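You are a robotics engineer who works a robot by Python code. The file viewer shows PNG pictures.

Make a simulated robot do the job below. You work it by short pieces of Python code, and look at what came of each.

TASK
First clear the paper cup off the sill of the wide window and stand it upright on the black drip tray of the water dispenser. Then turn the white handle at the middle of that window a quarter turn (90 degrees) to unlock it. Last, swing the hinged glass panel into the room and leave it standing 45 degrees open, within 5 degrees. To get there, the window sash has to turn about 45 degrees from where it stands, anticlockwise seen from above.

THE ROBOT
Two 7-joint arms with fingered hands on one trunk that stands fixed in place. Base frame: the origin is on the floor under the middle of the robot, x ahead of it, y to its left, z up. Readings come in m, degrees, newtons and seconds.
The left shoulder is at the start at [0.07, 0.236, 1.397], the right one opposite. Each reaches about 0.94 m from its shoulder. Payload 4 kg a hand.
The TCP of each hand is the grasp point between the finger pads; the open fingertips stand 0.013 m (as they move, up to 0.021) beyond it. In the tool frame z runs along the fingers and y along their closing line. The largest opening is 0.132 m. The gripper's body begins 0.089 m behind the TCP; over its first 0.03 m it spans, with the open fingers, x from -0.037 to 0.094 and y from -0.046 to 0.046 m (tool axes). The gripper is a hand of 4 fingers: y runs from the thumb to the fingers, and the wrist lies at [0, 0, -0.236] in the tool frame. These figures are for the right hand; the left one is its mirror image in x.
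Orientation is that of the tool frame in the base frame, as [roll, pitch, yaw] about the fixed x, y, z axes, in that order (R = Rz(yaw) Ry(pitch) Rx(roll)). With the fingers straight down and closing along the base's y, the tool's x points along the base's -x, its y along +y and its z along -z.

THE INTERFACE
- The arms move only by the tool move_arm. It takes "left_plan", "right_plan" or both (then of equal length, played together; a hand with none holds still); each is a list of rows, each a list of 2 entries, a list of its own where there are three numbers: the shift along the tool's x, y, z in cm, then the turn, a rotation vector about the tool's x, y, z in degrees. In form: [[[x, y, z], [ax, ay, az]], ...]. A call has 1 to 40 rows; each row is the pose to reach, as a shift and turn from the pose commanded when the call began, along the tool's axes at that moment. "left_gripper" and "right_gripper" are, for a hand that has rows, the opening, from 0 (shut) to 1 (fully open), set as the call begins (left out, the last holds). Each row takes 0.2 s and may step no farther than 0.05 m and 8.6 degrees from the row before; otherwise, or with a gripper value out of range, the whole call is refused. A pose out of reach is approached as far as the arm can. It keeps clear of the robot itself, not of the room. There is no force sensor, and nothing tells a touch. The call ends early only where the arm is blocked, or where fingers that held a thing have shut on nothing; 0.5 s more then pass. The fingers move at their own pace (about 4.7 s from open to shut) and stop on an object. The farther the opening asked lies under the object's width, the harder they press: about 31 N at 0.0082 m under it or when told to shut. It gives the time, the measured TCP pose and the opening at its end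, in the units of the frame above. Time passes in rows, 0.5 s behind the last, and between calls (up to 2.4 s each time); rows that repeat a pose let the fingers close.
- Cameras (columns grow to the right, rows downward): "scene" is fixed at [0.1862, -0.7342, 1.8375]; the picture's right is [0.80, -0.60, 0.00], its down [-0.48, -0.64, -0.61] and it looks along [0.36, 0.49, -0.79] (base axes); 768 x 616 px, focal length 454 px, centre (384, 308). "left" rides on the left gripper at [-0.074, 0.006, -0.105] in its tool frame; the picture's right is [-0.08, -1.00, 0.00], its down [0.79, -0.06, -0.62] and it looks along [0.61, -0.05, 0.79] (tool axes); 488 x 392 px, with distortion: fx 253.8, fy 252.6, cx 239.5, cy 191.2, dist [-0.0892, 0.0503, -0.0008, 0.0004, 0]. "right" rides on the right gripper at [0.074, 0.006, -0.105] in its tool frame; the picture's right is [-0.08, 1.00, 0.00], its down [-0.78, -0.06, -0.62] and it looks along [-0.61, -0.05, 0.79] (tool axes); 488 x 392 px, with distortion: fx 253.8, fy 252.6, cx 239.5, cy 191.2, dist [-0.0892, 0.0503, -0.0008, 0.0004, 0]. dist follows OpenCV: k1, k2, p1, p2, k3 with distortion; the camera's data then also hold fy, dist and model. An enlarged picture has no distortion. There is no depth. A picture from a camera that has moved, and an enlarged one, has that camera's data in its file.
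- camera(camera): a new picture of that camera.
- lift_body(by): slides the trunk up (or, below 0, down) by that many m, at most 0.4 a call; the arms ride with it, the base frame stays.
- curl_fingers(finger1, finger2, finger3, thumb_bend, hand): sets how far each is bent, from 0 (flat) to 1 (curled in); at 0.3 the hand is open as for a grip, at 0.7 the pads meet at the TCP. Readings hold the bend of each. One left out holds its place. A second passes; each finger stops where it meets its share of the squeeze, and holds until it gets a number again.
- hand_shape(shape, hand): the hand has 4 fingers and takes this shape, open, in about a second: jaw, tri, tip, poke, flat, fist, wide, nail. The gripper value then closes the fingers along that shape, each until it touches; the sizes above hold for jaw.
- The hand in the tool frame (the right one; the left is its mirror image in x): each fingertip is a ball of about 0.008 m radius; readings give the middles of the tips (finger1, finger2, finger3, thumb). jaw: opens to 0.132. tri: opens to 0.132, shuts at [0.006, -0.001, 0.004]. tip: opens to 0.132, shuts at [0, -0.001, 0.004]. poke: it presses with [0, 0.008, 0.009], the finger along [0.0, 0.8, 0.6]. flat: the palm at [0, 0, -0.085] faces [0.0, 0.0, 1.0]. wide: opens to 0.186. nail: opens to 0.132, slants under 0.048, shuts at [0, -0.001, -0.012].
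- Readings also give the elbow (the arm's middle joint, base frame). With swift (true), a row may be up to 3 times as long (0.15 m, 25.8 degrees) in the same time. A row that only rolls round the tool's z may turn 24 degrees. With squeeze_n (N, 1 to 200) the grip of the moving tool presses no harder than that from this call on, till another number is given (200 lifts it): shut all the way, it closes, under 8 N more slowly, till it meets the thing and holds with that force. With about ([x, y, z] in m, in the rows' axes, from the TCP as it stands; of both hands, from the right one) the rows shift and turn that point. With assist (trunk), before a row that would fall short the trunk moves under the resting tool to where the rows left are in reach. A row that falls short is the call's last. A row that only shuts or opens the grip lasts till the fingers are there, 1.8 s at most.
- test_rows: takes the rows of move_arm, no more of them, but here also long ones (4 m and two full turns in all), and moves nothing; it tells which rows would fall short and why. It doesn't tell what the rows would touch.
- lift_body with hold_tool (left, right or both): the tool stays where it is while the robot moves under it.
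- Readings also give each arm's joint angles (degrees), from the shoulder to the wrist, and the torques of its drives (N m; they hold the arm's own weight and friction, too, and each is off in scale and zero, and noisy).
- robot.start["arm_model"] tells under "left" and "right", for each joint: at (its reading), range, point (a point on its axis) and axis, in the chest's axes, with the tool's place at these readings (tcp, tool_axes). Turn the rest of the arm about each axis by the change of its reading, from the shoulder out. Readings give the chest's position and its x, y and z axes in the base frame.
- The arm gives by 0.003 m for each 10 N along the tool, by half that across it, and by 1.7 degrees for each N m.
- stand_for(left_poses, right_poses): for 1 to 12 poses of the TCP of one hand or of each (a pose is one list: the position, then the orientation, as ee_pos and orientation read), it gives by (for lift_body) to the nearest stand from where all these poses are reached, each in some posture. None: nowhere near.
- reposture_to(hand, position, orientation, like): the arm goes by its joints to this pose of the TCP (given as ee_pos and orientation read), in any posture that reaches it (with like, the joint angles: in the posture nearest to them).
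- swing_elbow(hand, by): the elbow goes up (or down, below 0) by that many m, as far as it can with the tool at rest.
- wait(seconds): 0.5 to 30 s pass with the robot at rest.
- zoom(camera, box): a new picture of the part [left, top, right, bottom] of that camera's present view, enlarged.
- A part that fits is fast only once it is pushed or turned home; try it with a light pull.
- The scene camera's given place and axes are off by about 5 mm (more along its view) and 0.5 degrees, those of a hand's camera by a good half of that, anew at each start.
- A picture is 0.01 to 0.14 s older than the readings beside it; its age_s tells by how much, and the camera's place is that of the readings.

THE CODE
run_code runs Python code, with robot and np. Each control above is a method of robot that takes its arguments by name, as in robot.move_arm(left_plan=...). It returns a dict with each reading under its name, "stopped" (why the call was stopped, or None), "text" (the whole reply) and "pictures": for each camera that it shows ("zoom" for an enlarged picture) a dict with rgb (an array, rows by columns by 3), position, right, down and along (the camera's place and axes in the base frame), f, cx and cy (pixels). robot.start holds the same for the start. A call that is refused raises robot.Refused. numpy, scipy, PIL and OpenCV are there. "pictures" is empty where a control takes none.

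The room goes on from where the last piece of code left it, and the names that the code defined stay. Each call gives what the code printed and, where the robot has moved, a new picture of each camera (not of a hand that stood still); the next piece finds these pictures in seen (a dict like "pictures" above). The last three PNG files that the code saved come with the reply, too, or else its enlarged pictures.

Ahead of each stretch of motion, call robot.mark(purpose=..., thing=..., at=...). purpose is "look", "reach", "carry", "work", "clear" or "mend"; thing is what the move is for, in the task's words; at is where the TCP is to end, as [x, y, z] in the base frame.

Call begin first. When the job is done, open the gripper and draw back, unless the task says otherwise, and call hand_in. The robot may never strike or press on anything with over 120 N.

Request:
begin()

```text
The code runs in /workdir/runs/start0.
time: 0.0
left_ee_pos: [0.4861, 0.3361, 1.1931]
left_orientation: [-179.9, -0.1, -180.0]
left_opening: 0.1317
left_shape: jaw
left_bend: [0.3, 0.3, 0.3, 0.3]
left_fingertips: [[-0.0232, 0.0737, 0.0049], [-0.0002, 0.0745, 0.0059], [0.0229, 0.074, 0.0049], [-0.0005, -0.076, 0.0046]]
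left_joint angles: [-33.3, 135.9, 29.6, 113.0, -62.2, 28.5, -124.8]
left_joint torques: [19.89, 7.76, 9.19, -5.21, -0.06, 0.02, -0.06]
left_elbow: [0.236, 0.464, 1.5988]
right_ee_pos: [0.3828, -0.1473, 1.2825]
right_orientation: [-179.9, -0.1, 180.0]
right_opening: 0.1318
right_shape: jaw
right_bend: [0.3, 0.3, 0.3, 0.3]
right_fingertips: [[0.0228, 0.074, 0.0049], [-0.0004, 0.074, 0.0051], [-0.0235, 0.0741, 0.0054], [-0.0001, -0.075, 0.0043]]
right_joint angles: [-28.5, 146.5, 58.5, 130.4, -62.0, 41.6, 93.1]
right_joint torques: [10.33, 3.3, 5.34, -5.35, 0.12, 0.04, 0.05]
right_elbow: [0.2324, -0.4054, 1.6575]
trunk travel left (down, up): [-0.876, 0.064]
chest position: [0.0036, 0.0005, 1.3961]
chest axes: [[1.0, 0.0, -0.0029], [0.0, 1.0, -0.0006], [0.0029, 0.0006, 1.0]]
at 0 s; pictures: scene, right, left
```

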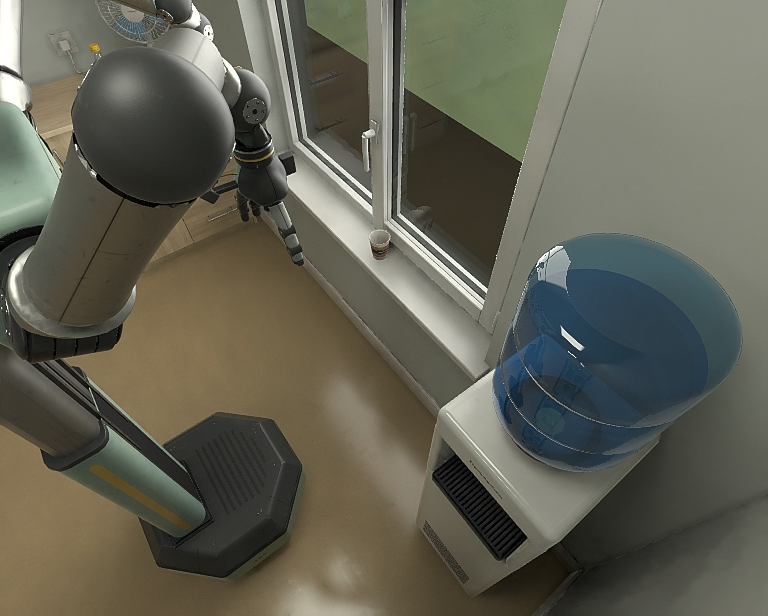

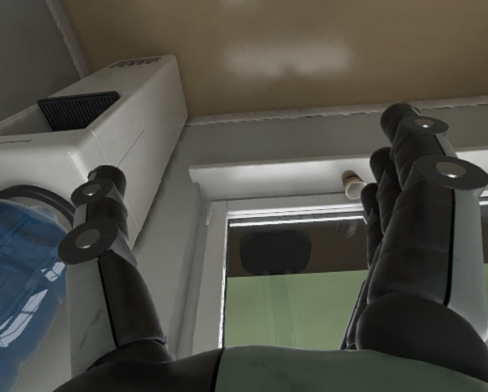

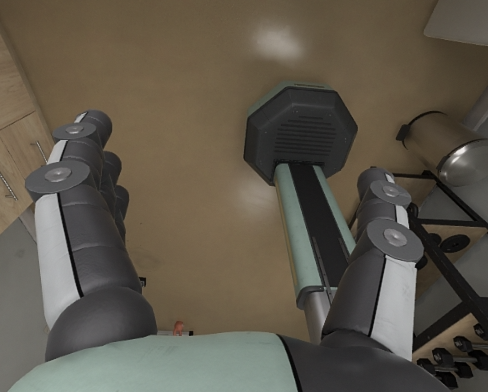

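```python
print(robot.start.keys())
print(robot.start['arm_model'])
for k,p in robot.start['pictures'].items():
    print(k,{a:b for a,b in p.items() if a!='rgb'})
z1=robot.zoom(camera='scene',box=[320,100,448,203])
z2=robot.zoom(camera='scene',box=[320,190,448,293])
z3=robot.zoom(camera='scene',box=[400,400,600,600])
print(z1['text'])
print({a:b for a,b in z1['pictures']['zoom'].items() if a!='rgb'})
```

```text
dict_keys(['stopped', 'text', 'time', 'left_ee_pos', 'left_orientation', 'left_opening', 'left_shape', 'left_bend', 'left_fingertips', 'left_joint angles', 'left_joint torques', 'left_elbow', 'right_ee_pos', 'right_orientation', 'right_opening', 'right_shape', 'right_bend', 'right_fingertips', 'right_joint angles', 'right_joint torques', 'right_elbow', 'trunk travel left (down, up)', 'chest position', 'chest axes', 'pictures', 'arm_model'])
{'left': {'at': [-33.26, 135.91, 29.63, 113.03, -62.17, 28.51, -124.78], 'range': [[-66.0, 170.0], [-23.0, 147.0], [-147.0, 147.0], [2.0, 144.0], [-84.0, 84.0], [-115.0, 115.0], [-172.0, 172.0]], 'point': [[0.066, 0.1615, 0.0006], [0.066, 0.2347, 0.0006], [0.1068, 0.3072, 0.0633], [0.231, 0.4652, 0.2039], [0.4468, 0.3132, 0.1049], [0.4778, 0.3346, 0.0361], [0.4781, 0.3346, -0.0189]], 'axis': [[0.0, -1.0, -0.0006], [0.8378, 0.0003, -0.5461], [-0.3922, -0.6955, -0.6021], [0.0839, 0.6247, -0.7763], [-0.7192, -0.5013, -0.4811], [-0.5708, 0.8211, -0.0022], [-0.0047, -0.0006, 1.0]], 'slides': [False, False, False, False, False, False, False], 'tcp': [0.479, 0.3347, -0.2003], 'tool_axes': [[-1.0, -0.0004, -0.0047], [-0.0004, 1.0, 0.0006], [0.0047, 0.0006, -1.0]]}, 'right': {'at': [-28.46, 146.48, 58.47, 130.43, -62.01, 41.58, 93.14], 'range': [[-66.0, 170.0], [-23.0, 147.0], [-147.0, 147.0], [2.0, 144.0], [-84.0, 84.0], [-115.0, 115.0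], [-172.0, 172.0]], 'point': [[0.066, -0.1631, 0.0004], [0.066, -0.2363, 0.0003], [0.1071, -0.2939, 0.0768], [0.2247, -0.406, 0.2605], [0.322, -0.1528, 0.1837], [0.3743, -0.1498, 0.1252], [0.3745, -0.1498, 0.0702]], 'axis': [[0.0, -1.0, -0.0006], [-0.8805, -0.0003, 0.474], [0.3951, -0.5527, 0.7338], [-0.6137, 0.4356, 0.6586], [0.7441, 0.04, 0.6669], [-0.0547, 0.9985, 0.0012], [0.0043, 0.0014, -1.0]], 'slides': [False, False, False, False, False, False, False], 'tcp': [0.3753, -0.1495, -0.1111], 'tool_axes': [[-1.0, 0.0001, -0.0043], [0.0001, 1.0, 0.0014], [0.0043, 0.0014, -1.0]]}}
scene {'position': array([ 0.1862, -0.7342,  1.8375]), 'right': array([ 0.8011, -0.5985,  0.    ]), 'down': array([-0.4757, -0.6367, -0.6069]), 'along': array([ 0.3632,  0.4862, -0.7948]), 'f': 454.0, 'cx': 384.0, 'cy': 308.0, 'age_s': 0.042}
right {'position': array([ 0.3083, -0.144 ,  1.3865]), 'right': array([ 0.0767,  0.9971, -0.0011]), 'down': array([ 0.7857, -0.0598,  0.6158]), 'along': array([ 0.6138, -0.0481, -0.7879]), 'f': 253.8, 'cx': 239.5, 'cy': 191.2, 'fy': 252.6, 'dist': array([-0.0892,  0.0503, -0.0008,  0.0004,  0.    ]), 'model': 'radial', 'age_s': 0.024}
left {'position': array([0.56  , 0.3428, 1.2978]), 'right': array([ 0.0776, -0.997 ,  0.0015]), 'down': array([-0.7847, -0.0602,  0.6169]), 'along': array([-0.615 , -0.049 , -0.7871]), 'f': 253.8, 'cx': 239.5, 'cy': 191.2, 'fy': 252.6, 'dist': array([-0.0892,  0.0503, -0.0008,  0.0004,  0.    ]), 'model': 'radial', 'age_s': 0.031}
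5.98 times; it has an f, cx and cy of its own
{'position': array([ 0.1862, -0.7342,  1.8375]), 'right': array([ 0.8011, -0.5985,  0.    ]), 'down': array([-0.4757, -0.6367, -0.6069]), 'along': array([ 0.3632,  0.4862, -0.7948]), 'f': 2715.4, 'cx': 384.0, 'cy': 1244.0, 'age_s': 0.042}
at 0 s; pictures: 002_zoom.png, 003_zoom.png, 004_zoom.png
```

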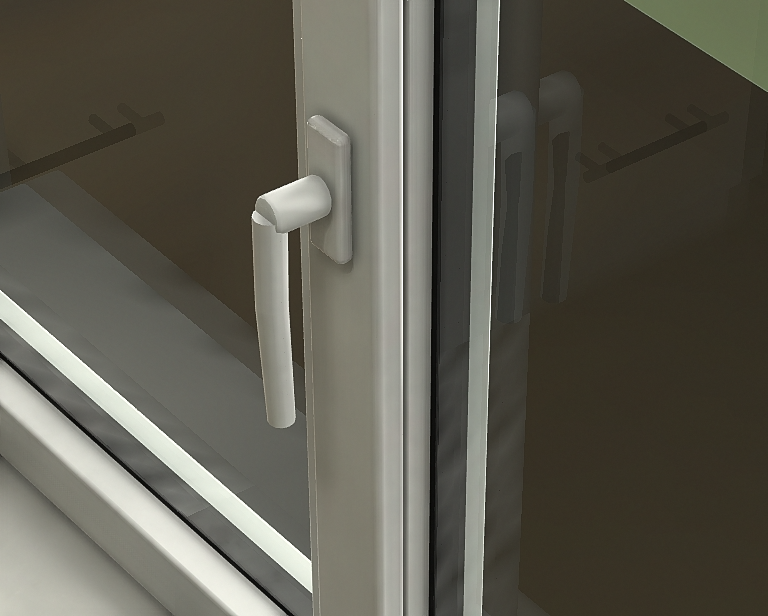

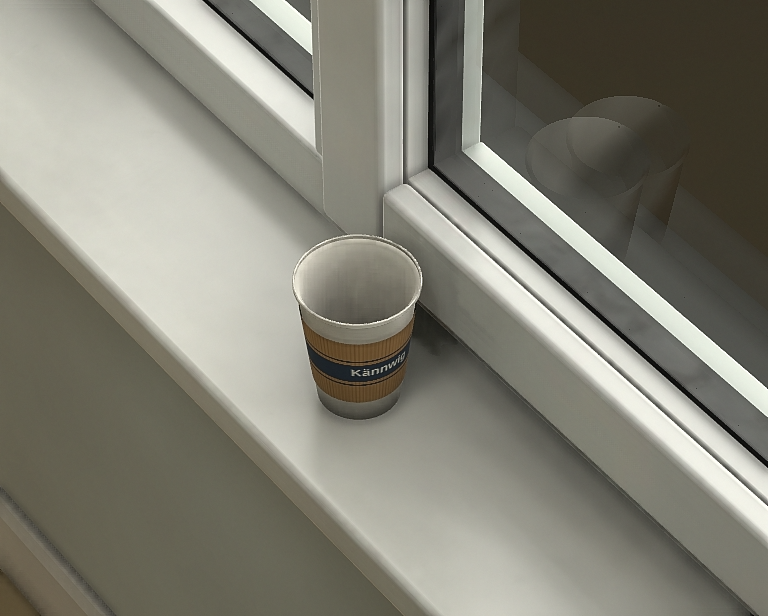

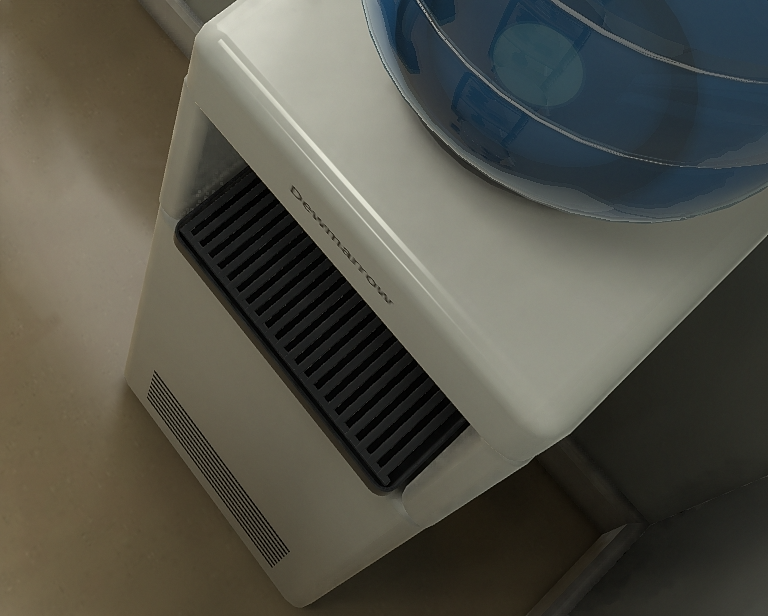

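```python
z4=robot.zoom(camera='right',box=[310,140,400,212])
z5=robot.zoom(camera='right',box=[0,30,200,190])
z6=robot.zoom(camera='right',box=[160,100,320,260])
for z in (z4,z5,z6): print({a:b for a,b in z['pictures']['zoom'].items() if a!='rgb'})
```

```text
{'position': array([ 0.3083, -0.144 ,  1.3865]), 'right': array([ 0.0767,  0.9971, -0.0011]), 'down': array([ 0.7857, -0.0598,  0.6158]), 'along': array([ 0.6138, -0.0481, -0.7879]), 'f': 1311.4, 'cx': -366.7, 'cy': 276.7, 'age_s': 0.024}
{'position': array([ 0.3083, -0.144 ,  1.3865]), 'right': array([ 0.0767,  0.9971, -0.0011]), 'down': array([ 0.7857, -0.0598,  0.6158]), 'along': array([ 0.6138, -0.0481, -0.7879]), 'f': 589.7, 'cx': 579.9, 'cy': 392.4, 'age_s': 0.024}
{'position': array([ 0.3083, -0.144 ,  1.3865]), 'right': array([ 0.0767,  0.9971, -0.0011]), 'down': array([ 0.7857, -0.0598,  0.6158]), 'along': array([ 0.6138, -0.0481, -0.7879]), 'f': 607.8, 'cx': 242.8, 'cy': 223.4, 'age_s': 0.024}
at 0 s; pictures: 005_zoom.png, 006_zoom.png, 007_zoom.png
```

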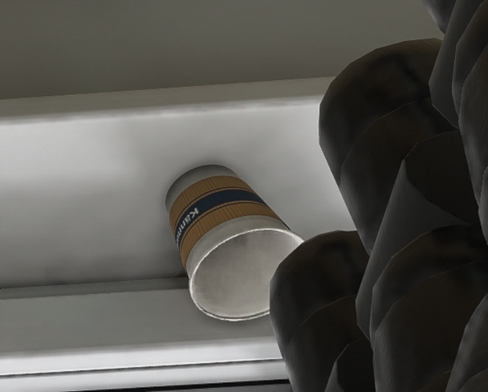

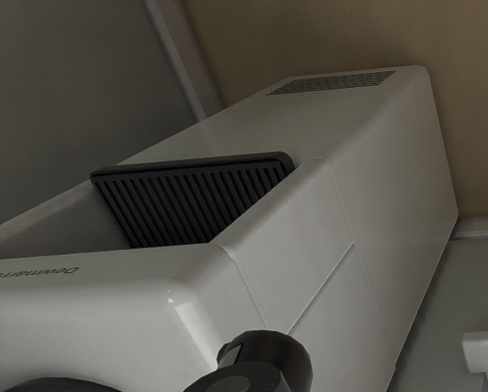

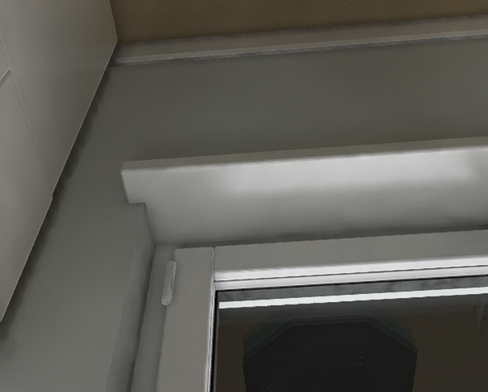

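```python
import cv2
from scipy.spatial.transform import Rotation as Rot
def P(z): return z['pictures']['zoom'] if 'pictures' in z else z
def ray(p,u,v):
    p=P(p)
    if 'dist' in p:
        K=np.array([[p['f'],0,p['cx']],[0,p['fy'],p['cy']],[0,0,1]])
        x,y=cv2.undistortPoints(np.array([[[u,v]]],float),K,np.array(p['dist']))[0,0]
    else:
        x=(u-p['cx'])/p['f'];y=(v-p['cy'])/p['f']
    d=x*p['right']+y*p['down']+p['along']
    return np.array(p['position']),d/np.linalg.norm(d)
def tri(*obs):
    A=np.zeros((3,3));b=np.zeros(3);rs=[ray(*o) for o in obs]
    for o,d in rs:
        M=np.eye(3)-np.outer(d,d);A+=M;b+=M@o
    X=np.linalg.solve(A,b)
    return X.round(4),[round(float(np.linalg.norm(np.cross(X-o,d))),4) for o,d in rs]
def onplane(p,u,v,ax,val):
    o,d=ray(p,u,v);return (o+d*(val-o[ax])/d[ax]).round(4)
def proj(p,X):
    p=P(p);X=np.atleast_2d(X)-p['position']
    c=np.stack([X@p['right'],X@p['down'],X@p['along']],1)
    if 'dist' in p:
        K=np.array([[p['f'],0,p['cx']],[0,p['fy'],p['cy']],[0,0,1]])
        return cv2.projectPoints(c,np.zeros(3),np.zeros(3),K,np.array(p['dist']))[0][:,0]
    return np.stack([c[:,0]/c[:,2]*p['f']+p['cx'],c[:,1]/c[:,2]*p['f']+p['cy']],1)
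print('rim',tri((z2,358,281),(z4,249,274)))
print('tray corner +y',tri((z3,178,228),(z5,286,156)))
print('tray corner -y',tri((z3,385,491),(z5,92,175)))
print('disp top corner',tri((z3,212,30),(z5,175,292)))
z7=robot.zoom(camera='scene',box=[440,280,568,383])
z8=robot.zoom(camera='scene',box=[240,0,480,193])
z9=robot.zoom(camera='scene',box=[440,0,680,290])
```

```text
rim (array([0.8856, 0.2302, 0.6904]), [0.0051, 0.0051])
tray corner +y (array([ 0.5003, -0.5146,  0.6531]), [0.007, 0.007])
tray corner -y (array([ 0.4994, -0.7547,  0.6601]), [0.0042, 0.0042])
disp top corner (array([ 0.5187, -0.4877,  0.9643]), [0.0073, 0.0073])
at 0 s; pictures: 008_zoom.png, 009_zoom.png, 010_zoom.png
```

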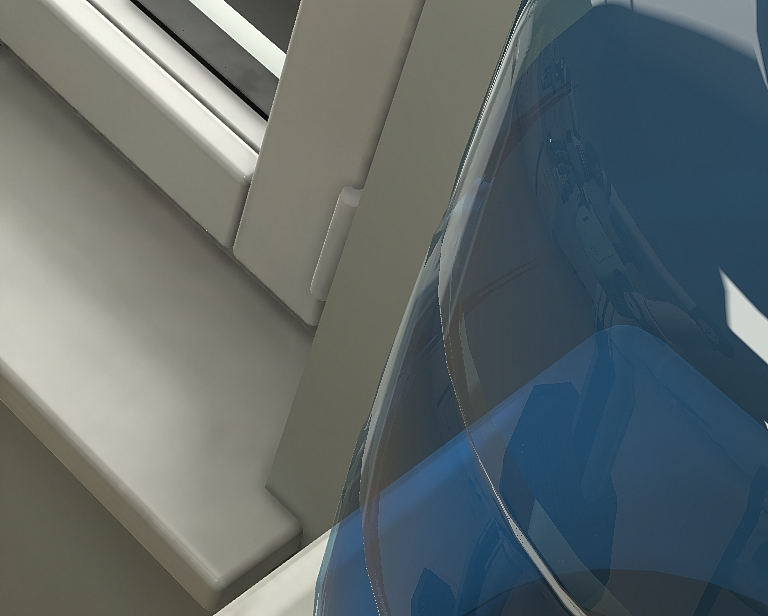

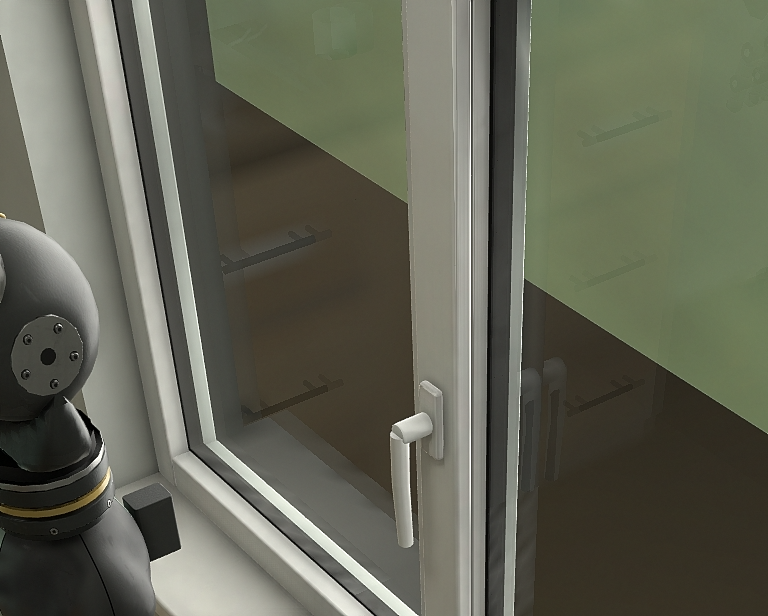

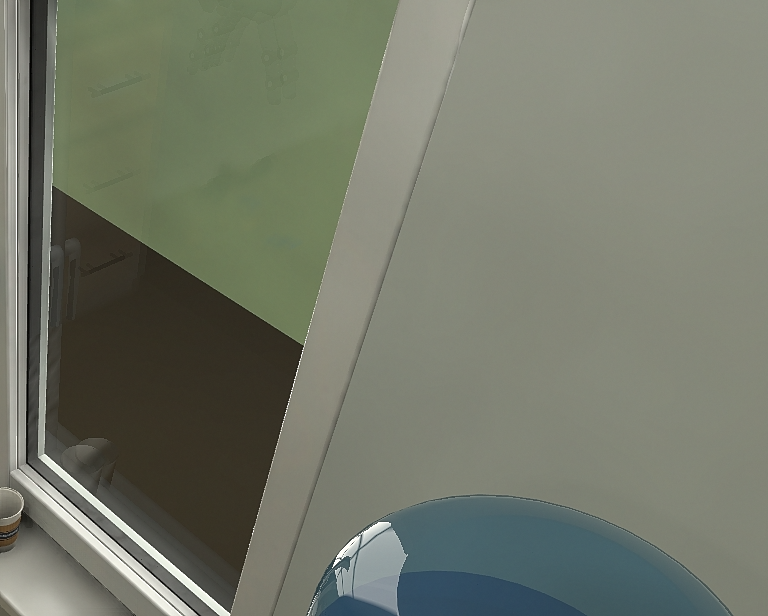

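```python
print('sill corner',tri((z7,216,588),(z6,122,170)))
print('sill/wall corner',tri((z7,266,485),(z6,145,204)))
print('hinge top',tri((z7,351,193),(z6,166,302)))
print('hinge bottom',tri((z7,320,295),(z6,171,264)))
print('sash bottom joint',tri((z7,233,249),(z6,214,247)))
S0=robot.start['pictures']['scene'];R0=robot.start['pictures']['right'];L0=robot.start['pictures']['left']
print('disp floor corner scene',onplane(z3,126,378,2,0),onplane(z3,298,606,2,0))
print('disp floor corner right',onplane(z5,425,68,2,0),onplane(z5,290,76,2,0),onplane(z5,458,215,2,0))
print('vent',tri((z3,155,371),(z5,379,84)),tri((z3,289,550),(z5,266,95)))
print('skirting', onplane(z6,118,42,2,0),onplane(z6,487,14,2,0), onplane(R0,487,92,2,0))
from PIL import Image
def save(p,name,scale=1,gamma=1.0,pts=None,box=None):
    im=P(p)['rgb'].astype(np.float32)/255
    im=(im**gamma*255).astype(np.uint8)
    x0=y0=0
    if box is not None:
        x0,y0,x1,y1=box; im=im[y0:y1,x0:x1]
    im=cv2.resize(np.ascontiguousarray(im),None,fx=scale,fy=scale,interpolation=cv2.INTER_CUBIC)
    if pts is not None:
        for u,v in proj(p,pts):
            cv2.circle(im,(int(round((u-x0+.5)*scale-.5)),int(round((v-y0+.5)*scale-.5))),1,(255,0,0),-1)
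    Image.fromarray(im).save(name)
save(S0,'a.png',2,0.7);save(R0,'b.png',2.5,0.7);save(L0,'c.png',2,0.7)
```

```text
sill corner (array([ 0.8054, -0.3671,  0.6067]), [0.0057, 0.0057])
sill/wall corner (array([ 0.8652, -0.3412,  0.6145]), [0.0048, 0.0048])
hinge top (array([ 0.9244, -0.3002,  0.7752]), [0.0051, 0.0051])
hinge bottom (array([ 0.9248, -0.3015,  0.6916]), [0.0038, 0.0038])
sash bottom joint (array([ 0.934 , -0.2371,  0.6491]), [0.0058, 0.0058])
disp floor corner scene [ 0.5176 -0.4921  0.    ] [ 0.5224 -0.7885  0.    ]
disp floor corner right [ 0.507  -0.4851  0.    ] [ 0.5    -0.7719  0.    ] [ 0.8236 -0.4806  0.    ]
vent (array([ 0.5063, -0.5299,  0.1885]), [0.0071, 0.0071]) (array([ 0.5068, -0.7416,  0.193 ]), [0.0063, 0.0063])
skirting [ 0.8272 -0.4794  0.    ] [0.8265 0.3731 0.    ] [0.8057 1.1667 0.    ]
at 0 s; pictures: a.png, b.png, c.png
```

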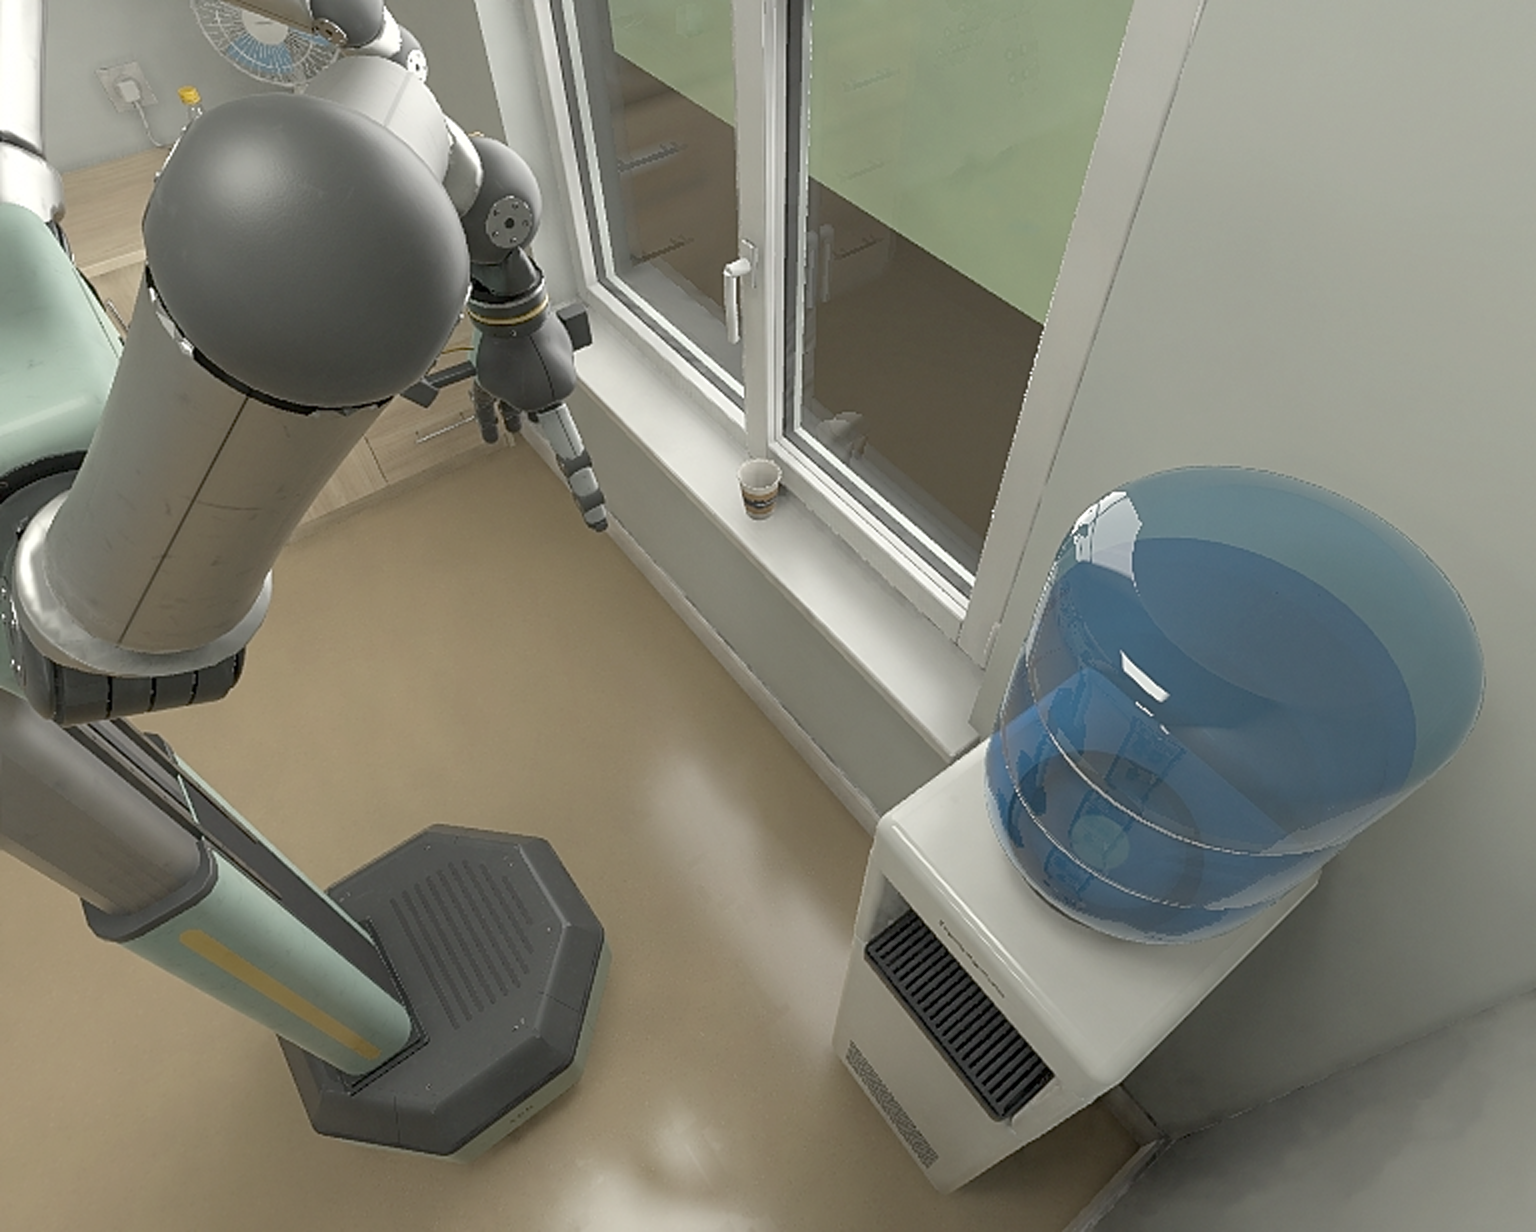

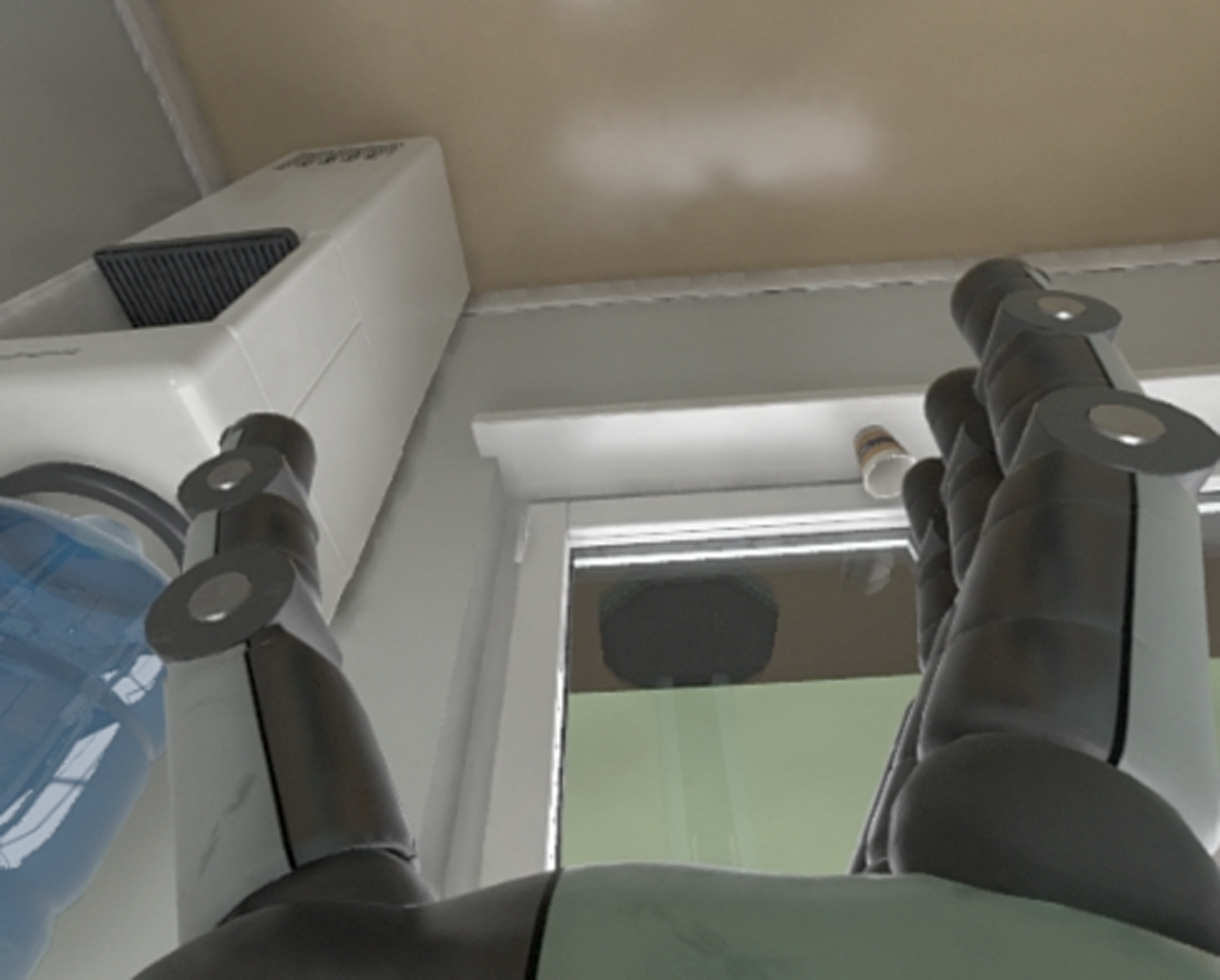

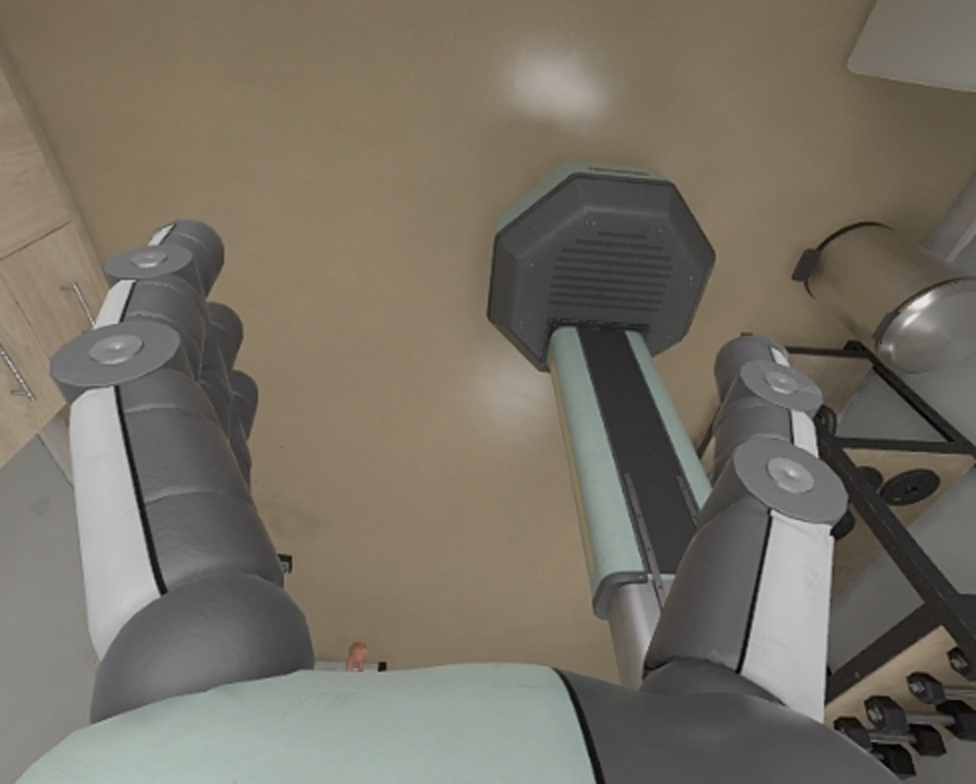

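```python
from scipy.optimize import least_squares
AM=robot.start['arm_model']
def rotm(a,t):
    a=np.array(a,float);a/=np.linalg.norm(a);K=np.array([[0,-a[2],a[1]],[a[2],0,-a[0]],[-a[1],a[0],0]])
    return np.eye(3)+np.sin(t)*K+(1-np.cos(t))*K@K
def fk(h,q,chest=(0.0036,0.0005,1.3961),full=False):
    m=AM[h];R=np.eye(3);t=np.zeros(3);pts=[]
    for i in range(7):
        p=np.array(m['point'][i]);pts.append(R@p+t+chest)
        Ri=rotm(m['axis'][i],np.radians(q[i]-m['at'][i]))
        t=R@(p-Ri@p)+t;R=R@Ri
    pos=R@np.array(m['tcp'])+t+chest
    Rt=R@np.array(m['tool_axes']).T
    return (pos,Rt,np.array(pts)) if full else (pos,Rt)
for h in('left','right'):
    print(h,fk(h,AM[h]['at'])[0])
    pos,Rt,pts=fk(h,[0,0,0,0,0,0,0],(0,0,0),True);print(pos.round(3));print(Rt.round(2));print(pts.round(3))
    for e in (2,10,15,20,25,30,40,50):
        pos,Rt,pts=fk(h,[0,0,0,e,0,0,0],(0,0,0),True);print(e,np.linalg.norm(pts[5]-pts[1]).round(4),np.linalg.norm(pos-pts[5]).round(4))
def Rfrom(z,x):
    z=np.array(z,float);z/=np.linalg.norm(z);x=np.array(x,float);x-=z*(x@z);x/=np.linalg.norm(x)
    return np.stack([x,np.cross(z,x),z],1)
def rpy(R): return Rot.from_matrix(R).as_euler('xyz',degrees=True)
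def Rr(o): return Rot.from_euler('xyz',o,degrees=True).as_matrix()
def pose(p,R): return [float(a) for a in p]+[float(a) for a in rpy(R)]
print(robot.stand_for(right_poses=[pose([0.885,0.23,0.66],Rfrom([0.815,0.466,-0.02],[0,0,1]))])['text'])
print(robot.stand_for(left_poses=[pose([0.885,0.23,0.66],Rfrom([1,0,-0.3],[0,0,-1]))])['text'])
print(robot.stand_for(right_poses=[pose([0.56,-0.63,0.71],Rfrom([1,0,-0.2],[0,0,1]))])['text'])
for x in (0.92,0.93,0.94): print(onplane(z1,330,190,0,x-0.005),onplane(z1,281,420,0,x-0.055),onplane(z1,267,212,0,x-0.06))
```

```text
left [0.4826 0.3352 1.1958]
[ 0.069  0.235 -0.942]
[[ 0.  1.  0.]
 [ 1. -0.  0.]
 [ 0.  0. -1.]]
[[ 0.066  0.162  0.001]
 [ 0.066  0.235  0.001]
 [ 0.066  0.235 -0.104]
 [ 0.098  0.235 -0.347]
 [ 0.068  0.235 -0.627]
 [ 0.068  0.235 -0.705]
 [ 0.068  0.235 -0.76 ]]
2 0.707 0.2364
10 0.7088 0.2364
15 0.7082 0.2364
20 0.7062 0.2364
25 0.7029 0.2364
30 0.6982 0.2364
40 0.6849 0.2364
50 0.6664 0.2364
right [ 0.3789 -0.149   1.285 ]
[ 0.069 -0.236 -0.942]
[[ 0.  1.  0.]
 [ 1. -0.  0.]
 [ 0.  0. -1.]]
[[ 0.066 -0.163  0.   ]
 [ 0.066 -0.236  0.   ]
 [ 0.066 -0.236 -0.104]
 [ 0.098 -0.236 -0.347]
 [ 0.068 -0.236 -0.627]
 [ 0.068 -0.236 -0.706]
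 [ 0.068 -0.236 -0.761]]
2 0.7071 0.2363
10 0.7089 0.2363
15 0.7083 0.2363
20 0.7063 0.2363
25 0.703 0.2363
30 0.6983 0.2363
40 0.685 0.2363
50 0.6665 0.2363
by: None
by: -0.6
by: -0.4
[0.915  0.2869 1.0713] [0.865  0.2646 0.9688] [0.86   0.263  1.0914]
[0.925  0.3009 1.0608] [0.875  0.2793 0.956 ] [0.87   0.2778 1.0803]
[0.935  0.3149 1.0503] [0.885  0.294  0.9432] [0.88   0.2926 1.0693]
at 0 s; pictures: scene
```

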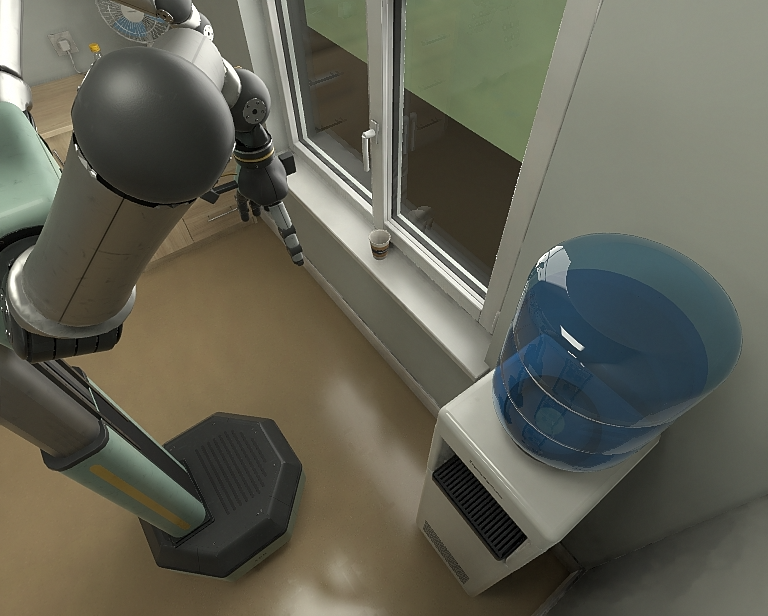

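```python
d=np.array([0.815,0.466,0]);d/=np.linalg.norm(d)
for back in (0,0.005,0.01,0.015,0.02,0.03,0.04):
    out=[]
    for xx in ([0,0,1],[0,0,-1]):
        for z in (0.647,0.66):
            out.append(robot.stand_for(right_poses=[pose(np.array([0.885,0.23,z])-d*back,Rfrom(d,xx))])['text'])
    print(back,out)
for p in ([0.53,-0.56,0.72],[0.54,-0.57,0.72],[0.55,-0.58,0.72]):
    print(p,[robot.stand_for(left_poses=[pose(p,Rfrom([np.cos(np.radians(a)),np.sin(np.radians(a)),0],[0,0,-1]))])['text'] for a in (-60,-50,-40,-30,-20)])
zh=robot.zoom(camera='scene',box=[190,130,330,280])
zl=robot.zoom(camera='scene',box=[0,0,260,260])
```

```text
code6:7: UserWarning: Gimbal lock detected. Setting third angle to zero since it is not possible to uniquely determine all angles.
  out.append(robot.stand_for(right_poses=[pose(np.array([0.885,0.23,z])-d*back,Rfrom(d,xx))])['text'])
0 ['by: None', 'by: None', 'by: None', 'by: None']
0.005 ['by: None', 'by: None', 'by: None', 'by: None']
0.01 ['by: None', 'by: None', 'by: None', 'by: None']
0.015 ['by: None', 'by: None', 'by: None', 'by: None']
0.02 ['by: None', 'by: None', 'by: None', 'by: None']
0.03 ['by: None', 'by: -0.7', 'by: None', 'by: -0.7']
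0.04 ['by: -0.7', 'by: -0.7', 'by: -0.7', 'by: -0.7']
code6:10: UserWarning: Gimbal lock detected. Setting third angle to zero since it is not possible to uniquely determine all angles.
  print(p,[robot.stand_for(left_poses=[pose(p,Rfrom([np.cos(np.radians(a)),np.sin(np.radians(a)),0],[0,0,-1]))])['text'] for a in (-60,-50,-40,-30,-20)])
[0.53, -0.56, 0.72] ['by: None', 'by: None', 'by: None', 'by: None', 'by: None']
[0.54, -0.57, 0.72] ['by: None', 'by: None', 'by: None', 'by: None', 'by: None']
[0.55, -0.58, 0.72] ['by: None', 'by: None', 'by: None', 'by: None', 'by: None']
at 0 s; pictures: scene, 058_zoom.png, 059_zoom.png
```

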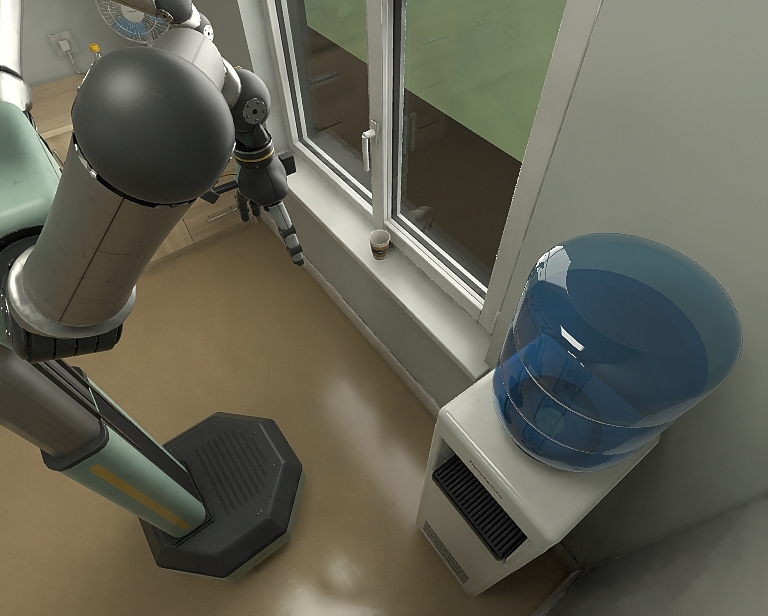

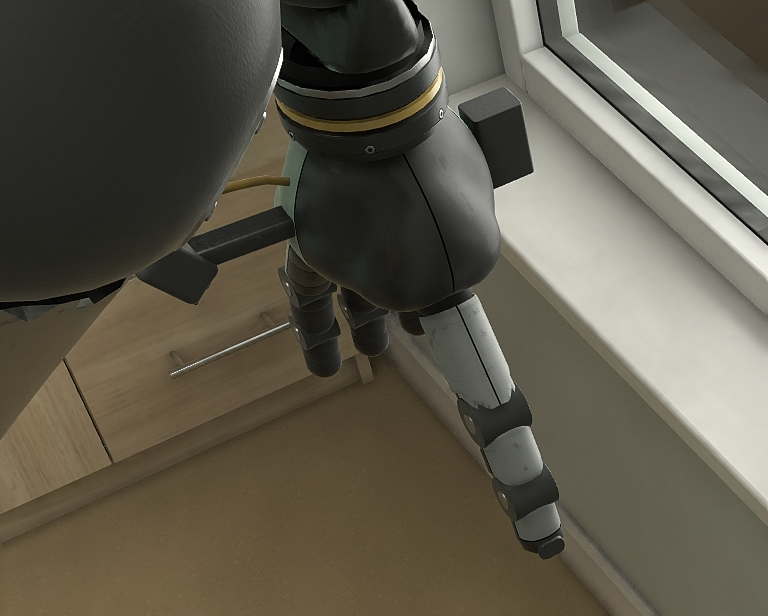

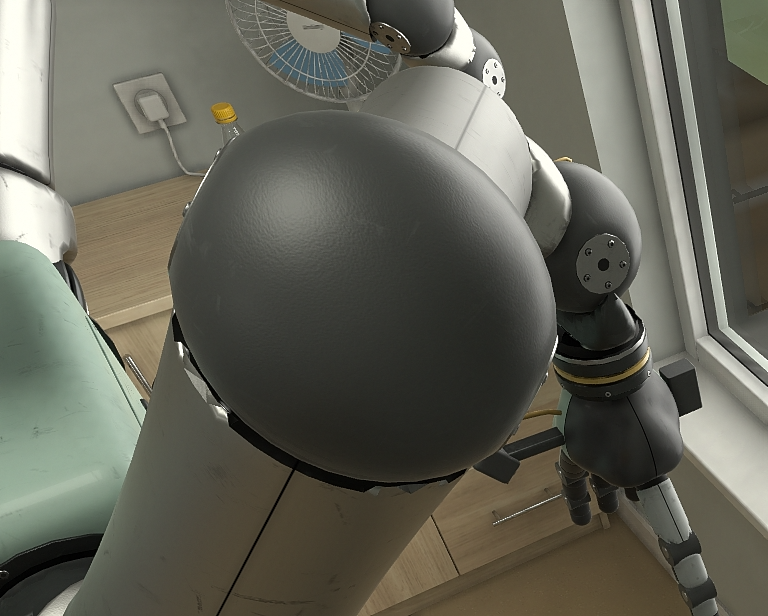

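```python
import warnings;warnings.filterwarnings('ignore')
def dirv(yaw,down):
    a,b=np.radians([yaw,down]);return np.array([np.cos(a)*np.cos(b),np.sin(a)*np.cos(b),-np.sin(b)])
def RL(yaw,down,camup=True): return Rfrom(dirv(yaw,down),dirv(yaw,down+90)*(1 if camup else -1))
def RRt(yaw,down,camup=True): return RL(yaw,down,not camup)
def ik(h,p,R,cz,q0=None,n=1,w=0.002,seed=0):
    rg=np.array(AM[h]['range']);mid=rg.mean(1);half=(rg[:,1]-rg[:,0])/2
    rs=np.random.RandomState(seed);best=[]
    for k in range(n):
        s=np.array(q0,float) if (q0 is not None and k==0) else mid+half*rs.uniform(-.7,.7,7)
        s=np.clip(s,rg[:,0]+1.1,rg[:,1]-1.1)
        def f(q):
            pp,RR=fk(h,q,(0.0036,0.0005,cz))
            return np.r_[pp-p,0.2*Rot.from_matrix(RR@R.T).as_rotvec(),w*((q-mid)/half)**3]
        r=least_squares(f,s,bounds=(rg[:,0]+1,rg[:,1]-1),max_nfev=100)
        best.append((r.cost,r.x,np.linalg.norm(r.fun[:6])))
    best.sort(key=lambda a:a[0]);c,q,e=best[0]
    return q.round(0),round(e,4),fk(h,q,(0.0036,0.0005,cz),True)[2][3].round(2)
for cz in (1.0,1.05):
    print('cz',cz)
    for t in (30,40,45): print('cup',t,ik('left',np.array([0.885,0.23,0.662]),RL(0,t),cz,n=3))
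    print('hoL',ik('left',np.array([0.62,-0.05,0.73]),RL(-55,40),cz,n=3))
    print('hoR',ik('right',np.array([0.62,-0.05,0.72]),RRt(30,10),cz,n=3))
    print('mid',ik('right',np.array([0.42,-0.42,0.72]),RRt(-15,10),cz,n=3))
    print('pre',ik('right',np.array([0.42,-0.62,0.72]),RRt(-10,10),cz,n=3))
    print('tray',ik('right',np.array([0.55,-0.63,0.70]),RRt(-10,10),cz,n=3))
piv=np.array([0.87,0.30,1.06]);hinge=np.array([0.925,-0.30,0])
def hp(turn,sw,t,camup,r=0.065):
    A=rotm([1,0,0],np.radians(-turn));B=rotm([0,0,1],np.radians(sw))
    return hinge+B@(piv+A@np.array([0,0,-r])-hinge),B@A@RL(0,t,camup)
for cz in (1.05,1.3):
  for t in (25,40):
    for cu in (True,False):
        print('cz',cz,'tilt',t,'camup',cu);q=None
        for tu,sw in((0,0),(45,0),(90,0),(90,20),(90,45)):
            p,R=hp(tu,sw,t,cu);o=ik('left',p,R,cz,q0=q,n=3 if q is None else 1);q=o[0];print('  ',tu,sw,p.round(2),o)
print(onplane(L0,400,135,2,0),onplane(L0,400,175,2,0),onplane(L0,424,35,2,0.7),onplane(L0,50,135,2,0))
```

```text
cz 1.0
cup 30 (array([ 42.,   8., -14.,  57.,  -3., -38., 108.]), np.float64(0.0), array([0.32, 0.27, 0.76]))
cup 40 (array([ 48.,   6., -11.,  52.,  -8., -49., 107.]), np.float64(0.0), array([0.35, 0.26, 0.79]))
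cup 45 (array([ 51.,   5.,  -9.,  48., -10., -53., 106.]), np.float64(0.0), array([0.36, 0.26, 0.81]))
hoL (array([ 49.,  23., -44., 100., -64., -31., 162.]), np.float64(0.0), array([0.33, 0.35, 0.8 ]))
hoR (array([  2.,  18., -20., 116., -14., -28., 113.]), np.float64(0.0), array([ 0.11, -0.33,  0.67]))
mid (array([-45.,   4.,  26., 141.,  -5., -19., 112.]), np.float64(0.0), array([-0.15, -0.28,  0.74]))
pre (array([-23.,  15.,  65., 112., -51.,  -4., 126.]), np.float64(0.0), array([-0.05, -0.35,  0.69]))
tray (array([ -5.,  20.,  51.,  96., -45., -13., 115.]), np.float64(0.0), array([ 0.06, -0.38,  0.68]))
cz 1.05
cup 30 (array([ 42.,   7., -15.,  49.,  -2., -30., 107.]), np.float64(0.0), array([0.32, 0.27, 0.81]))
cup 40 (array([ 47.,   5., -12.,  44.,  -6., -41., 106.]), np.float64(0.0), array([0.35, 0.26, 0.84]))
cup 45 (array([ 51.,   4., -10.,  40.,  -8., -45., 105.]), np.float64(0.0), array([0.36, 0.26, 0.86]))
hoL (array([ 39.,  19., -37.,  96., -61., -35., 149.]), np.float64(0.0), array([0.3 , 0.33, 0.81]))
hoR (array([  1.,  19., -24., 109.,  -9., -20., 110.]), np.float64(0.0), array([ 0.11, -0.34,  0.72]))
mid (array([-46.,   7.,  20., 133.,   1., -11., 109.]), np.float64(0.0), array([-0.16, -0.29,  0.79]))
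pre (array([-23.,  12.,  61., 106., -48.,  -0., 118.]), np.float64(0.0), array([-0.05, -0.34,  0.74]))
tray (array([ -6.,  18.,  50.,  90., -42.,  -7., 109.]), np.float64(0.0), array([ 0.06, -0.37,  0.73]))
cz 1.05 tilt 25 camup True
   0 0 [0.87 0.3  1.  ] (array([ 55.,   8.,   5.,  76., -21., -66., 106.]), np.float64(0.0), array([0.37, 0.29, 0.88]))
   45 0 [0.87 0.25 1.01] (array([ 60.,  -6.,  32.,  73., -38., -64., 134.]), np.float64(0.0), array([0.38, 0.21, 0.9 ]))
   90 0 [0.87 0.23 1.06] (array([ 69., -19.,  61.,  71., -45., -61., 153.]), np.float64(0.0), array([0.39, 0.15, 0.95]))
   90 20 [0.69 0.18 1.06] (array([ 27., -13.,   1., 124.,  -0., -62., 168.]), np.float64(0.0001), array([0.25, 0.16, 0.76]))
   90 45 [0.51 0.04 1.06] (array([ 16., -22., -61., 131.,  83.,  -8., 114.]), np.float64(0.0328), array([0.17, 0.08, 0.76]))
cz 1.05 tilt 25 camup False
   0 0 [0.87 0.3  1.  ] (array([ 81.,  40., -58.,  72., -44., -36.,  -0.]), np.float64(0.0), array([0.35, 0.44, 1.02]))
   45 0 [0.87 0.25 1.01] (array([ 78.,  43., -56.,  73., -36., -16.,  36.]), np.float64(0.0), array([0.34, 0.45, 1.01]))
   90 0 [0.87 0.23 1.06] (array([ 63.,  38., -36.,  75., -26.,  -9.,  60.]), np.float64(0.0), array([0.34, 0.43, 0.94]))
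   90 20 [0.69 0.18 1.06] (array([ 42.,  40., -31., 124.,  -5., -61.,  53.]), np.float64(0.0), array([0.27, 0.45, 0.86]))
   90 45 [0.51 0.04 1.06] (array([  90.,   30.,  -88.,  139.,    0., -114.,   88.]), np.float64(0.0604), array([0.39, 0.38, 1.05]))
cz 1.05 tilt 40 camup True
   0 0 [0.87 0.3  1.  ] (array([ 66.,   6.,   7.,  63., -20., -80., 102.]), np.float64(0.0), array([0.4 , 0.27, 0.94]))
   45 0 [0.87 0.25 1.01] (array([ 73.,  -5.,  45.,  57., -39., -80., 124.]), np.float64(0.0), array([0.41, 0.23, 0.97]))
   90 0 [0.87 0.23 1.06] (array([ 84., -13.,  85.,  56., -42., -80., 132.]), np.float64(0.0), array([0.41, 0.19, 1.02]))
   90 20 [0.69 0.18 1.06] (array([ 120.,  -22.,  146.,  106.,  -83., -114.,  128.]), np.float64(0.0587), array([0.37, 0.12, 1.2 ]))
   90 45 [0.51 0.04 1.06] (array([ 130.,  -22.,  146.,  125.,  -83., -114.,  125.]), np.float64(0.286), array([0.34, 0.12, 1.24]))
cz 1.05 tilt 40 camup False
   0 0 [0.87 0.3  1.  ] (array([ 71.,  14.,  -2.,  57., -50., -72., -45.]), np.float64(0.0), array([0.4 , 0.32, 0.97]))
   45 0 [0.87 0.25 1.01] (array([ 73.,   4.,  34.,  50., -59., -68., -31.]), np.float64(0.0), array([0.41, 0.28, 0.97]))
   90 0 [0.87 0.23 1.06] (array([ 69.,  32., -27.,  55., -46.,  10.,  46.]), np.float64(0.0), array([0.36, 0.41, 0.97]))
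   90 20 [0.69 0.18 1.06] (array([ 37.,  40., -14., 121., -33., -39.,  68.]), np.float64(0.0), array([0.26, 0.45, 0.85]))
   90 45 [0.51 0.04 1.06] (array([  89.,   30.,  -87.,  142.,   -0., -114.,   88.]), np.float64(0.0146), array([0.39, 0.38, 1.05]))
cz 1.3 tilt 25 camup True
   0 0 [0.87 0.3  1.  ] (array([ 37.,  11.,  -4.,  66., -10., -37., 105.]), np.float64(0.0), array([0.3 , 0.3 , 1.05]))
   45 0 [0.87 0.25 1.01] (array([ 40.,  -0.,  25.,  61., -35., -34., 129.]), np.float64(0.0), array([0.32, 0.25, 1.05]))
   90 0 [0.87 0.23 1.06] (array([ 53., -11.,  67.,  50., -52., -39., 139.]), np.float64(0.0), array([0.35, 0.19, 1.1 ]))
   90 20 [0.69 0.18 1.06] (array([  2., -13.,   7., 110., -12., -23., 171.]), np.float64(0.0), array([0.11, 0.16, 0.96]))
   90 45 [0.51 0.04 1.06] (array([-13., -15., -52., 113.,  64.,   7., 148.]), np.float64(0.0), array([0.02, 0.12, 0.98]))
cz 1.3 tilt 25 camup False
   0 0 [0.87 0.3  1.  ] (array([ 49.,  33., -46.,  66., -11., -31., -30.]), np.float64(0.0), array([0.31, 0.41, 1.12]))
   45 0 [0.87 0.25 1.01] (array([ 48.,  34., -44.,  64., -16.,  -9.,  10.]), np.float64(0.0), array([0.31, 0.41, 1.12]))
   90 0 [0.87 0.23 1.06] (array([ 45.,  32., -42.,  60.,  -6.,  10.,  48.]), np.float64(0.0), array([0.3, 0.4, 1.1]))
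   90 20 [0.69 0.18 1.06] (array([ 15.,  33., -41., 109.,  31., -27.,  25.]), np.float64(0.0), array([0.17, 0.41, 1.02]))
   90 45 [0.51 0.04 1.06] (array([-11., -14., -53., 113.,  66.,   6., -31.]), np.float64(0.0), array([0.02, 0.13, 0.97]))
cz 1.3 tilt 40 camup True
   0 0 [0.87 0.3  1.  ] (array([ 45.,   9.,  -0.,  60., -15., -54., 104.]), np.float64(0.0), array([0.34, 0.29, 1.08]))
   45 0 [0.87 0.25 1.01] (array([ 53.,   0.,  41.,  46., -42., -53., 118.]), np.float64(0.0), array([0.36, 0.26, 1.11]))
   90 0 [0.87 0.23 1.06] (array([ 64.,  -1.,  92.,  28., -44., -64., 112.]), np.float64(0.0), array([0.38, 0.26, 1.15]))
   90 20 [0.69 0.18 1.06] (array([ 88., -22., 146.,  89., -83., -97., 117.]), np.float64(0.048), array([0.4 , 0.12, 1.27]))
   90 45 [0.51 0.04 1.06] (array([  71.,  -22.,  146.,   66.,   83., -114.,  -64.]), np.float64(0.2192), array([0.37, 0.12, 1.17]))
cz 1.3 tilt 40 camup False
   0 0 [0.87 0.3  1.  ] (array([ 60.,  30., -47.,  56., -35., -35., -20.]), np.float64(0.0), array([0.35, 0.39, 1.16]))
   45 0 [0.87 0.25 1.01] (array([ 64.,  35., -57.,  50., -32.,   5.,  19.]), np.float64(0.0), array([0.35, 0.41, 1.18]))
   90 0 [0.87 0.23 1.06] (array([ 57.,  31., -54.,  41., -14.,  35.,  51.]), np.float64(0.0), array([0.34, 0.39, 1.15]))
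   90 20 [0.69 0.18 1.06] (array([ 19.,  46., -42., 108.,  15., -15.,  45.]), np.float64(0.0), array([0.18, 0.47, 1.07]))
   90 45 [0.51 0.04 1.06] (array([-11.,  -0., -53., 123.,  57.,  -7., -27.]), np.float64(0.0), array([0.02, 0.21, 0.96]))
[ 0.0217 -0.616   0.    ] [-0.2454 -0.7464  0.    ] [ 0.5332 -0.0431  0.7   ] [-0.1295  1.3725  0.    ]
at 0 s; pictures: none, as the robot has not moved
```

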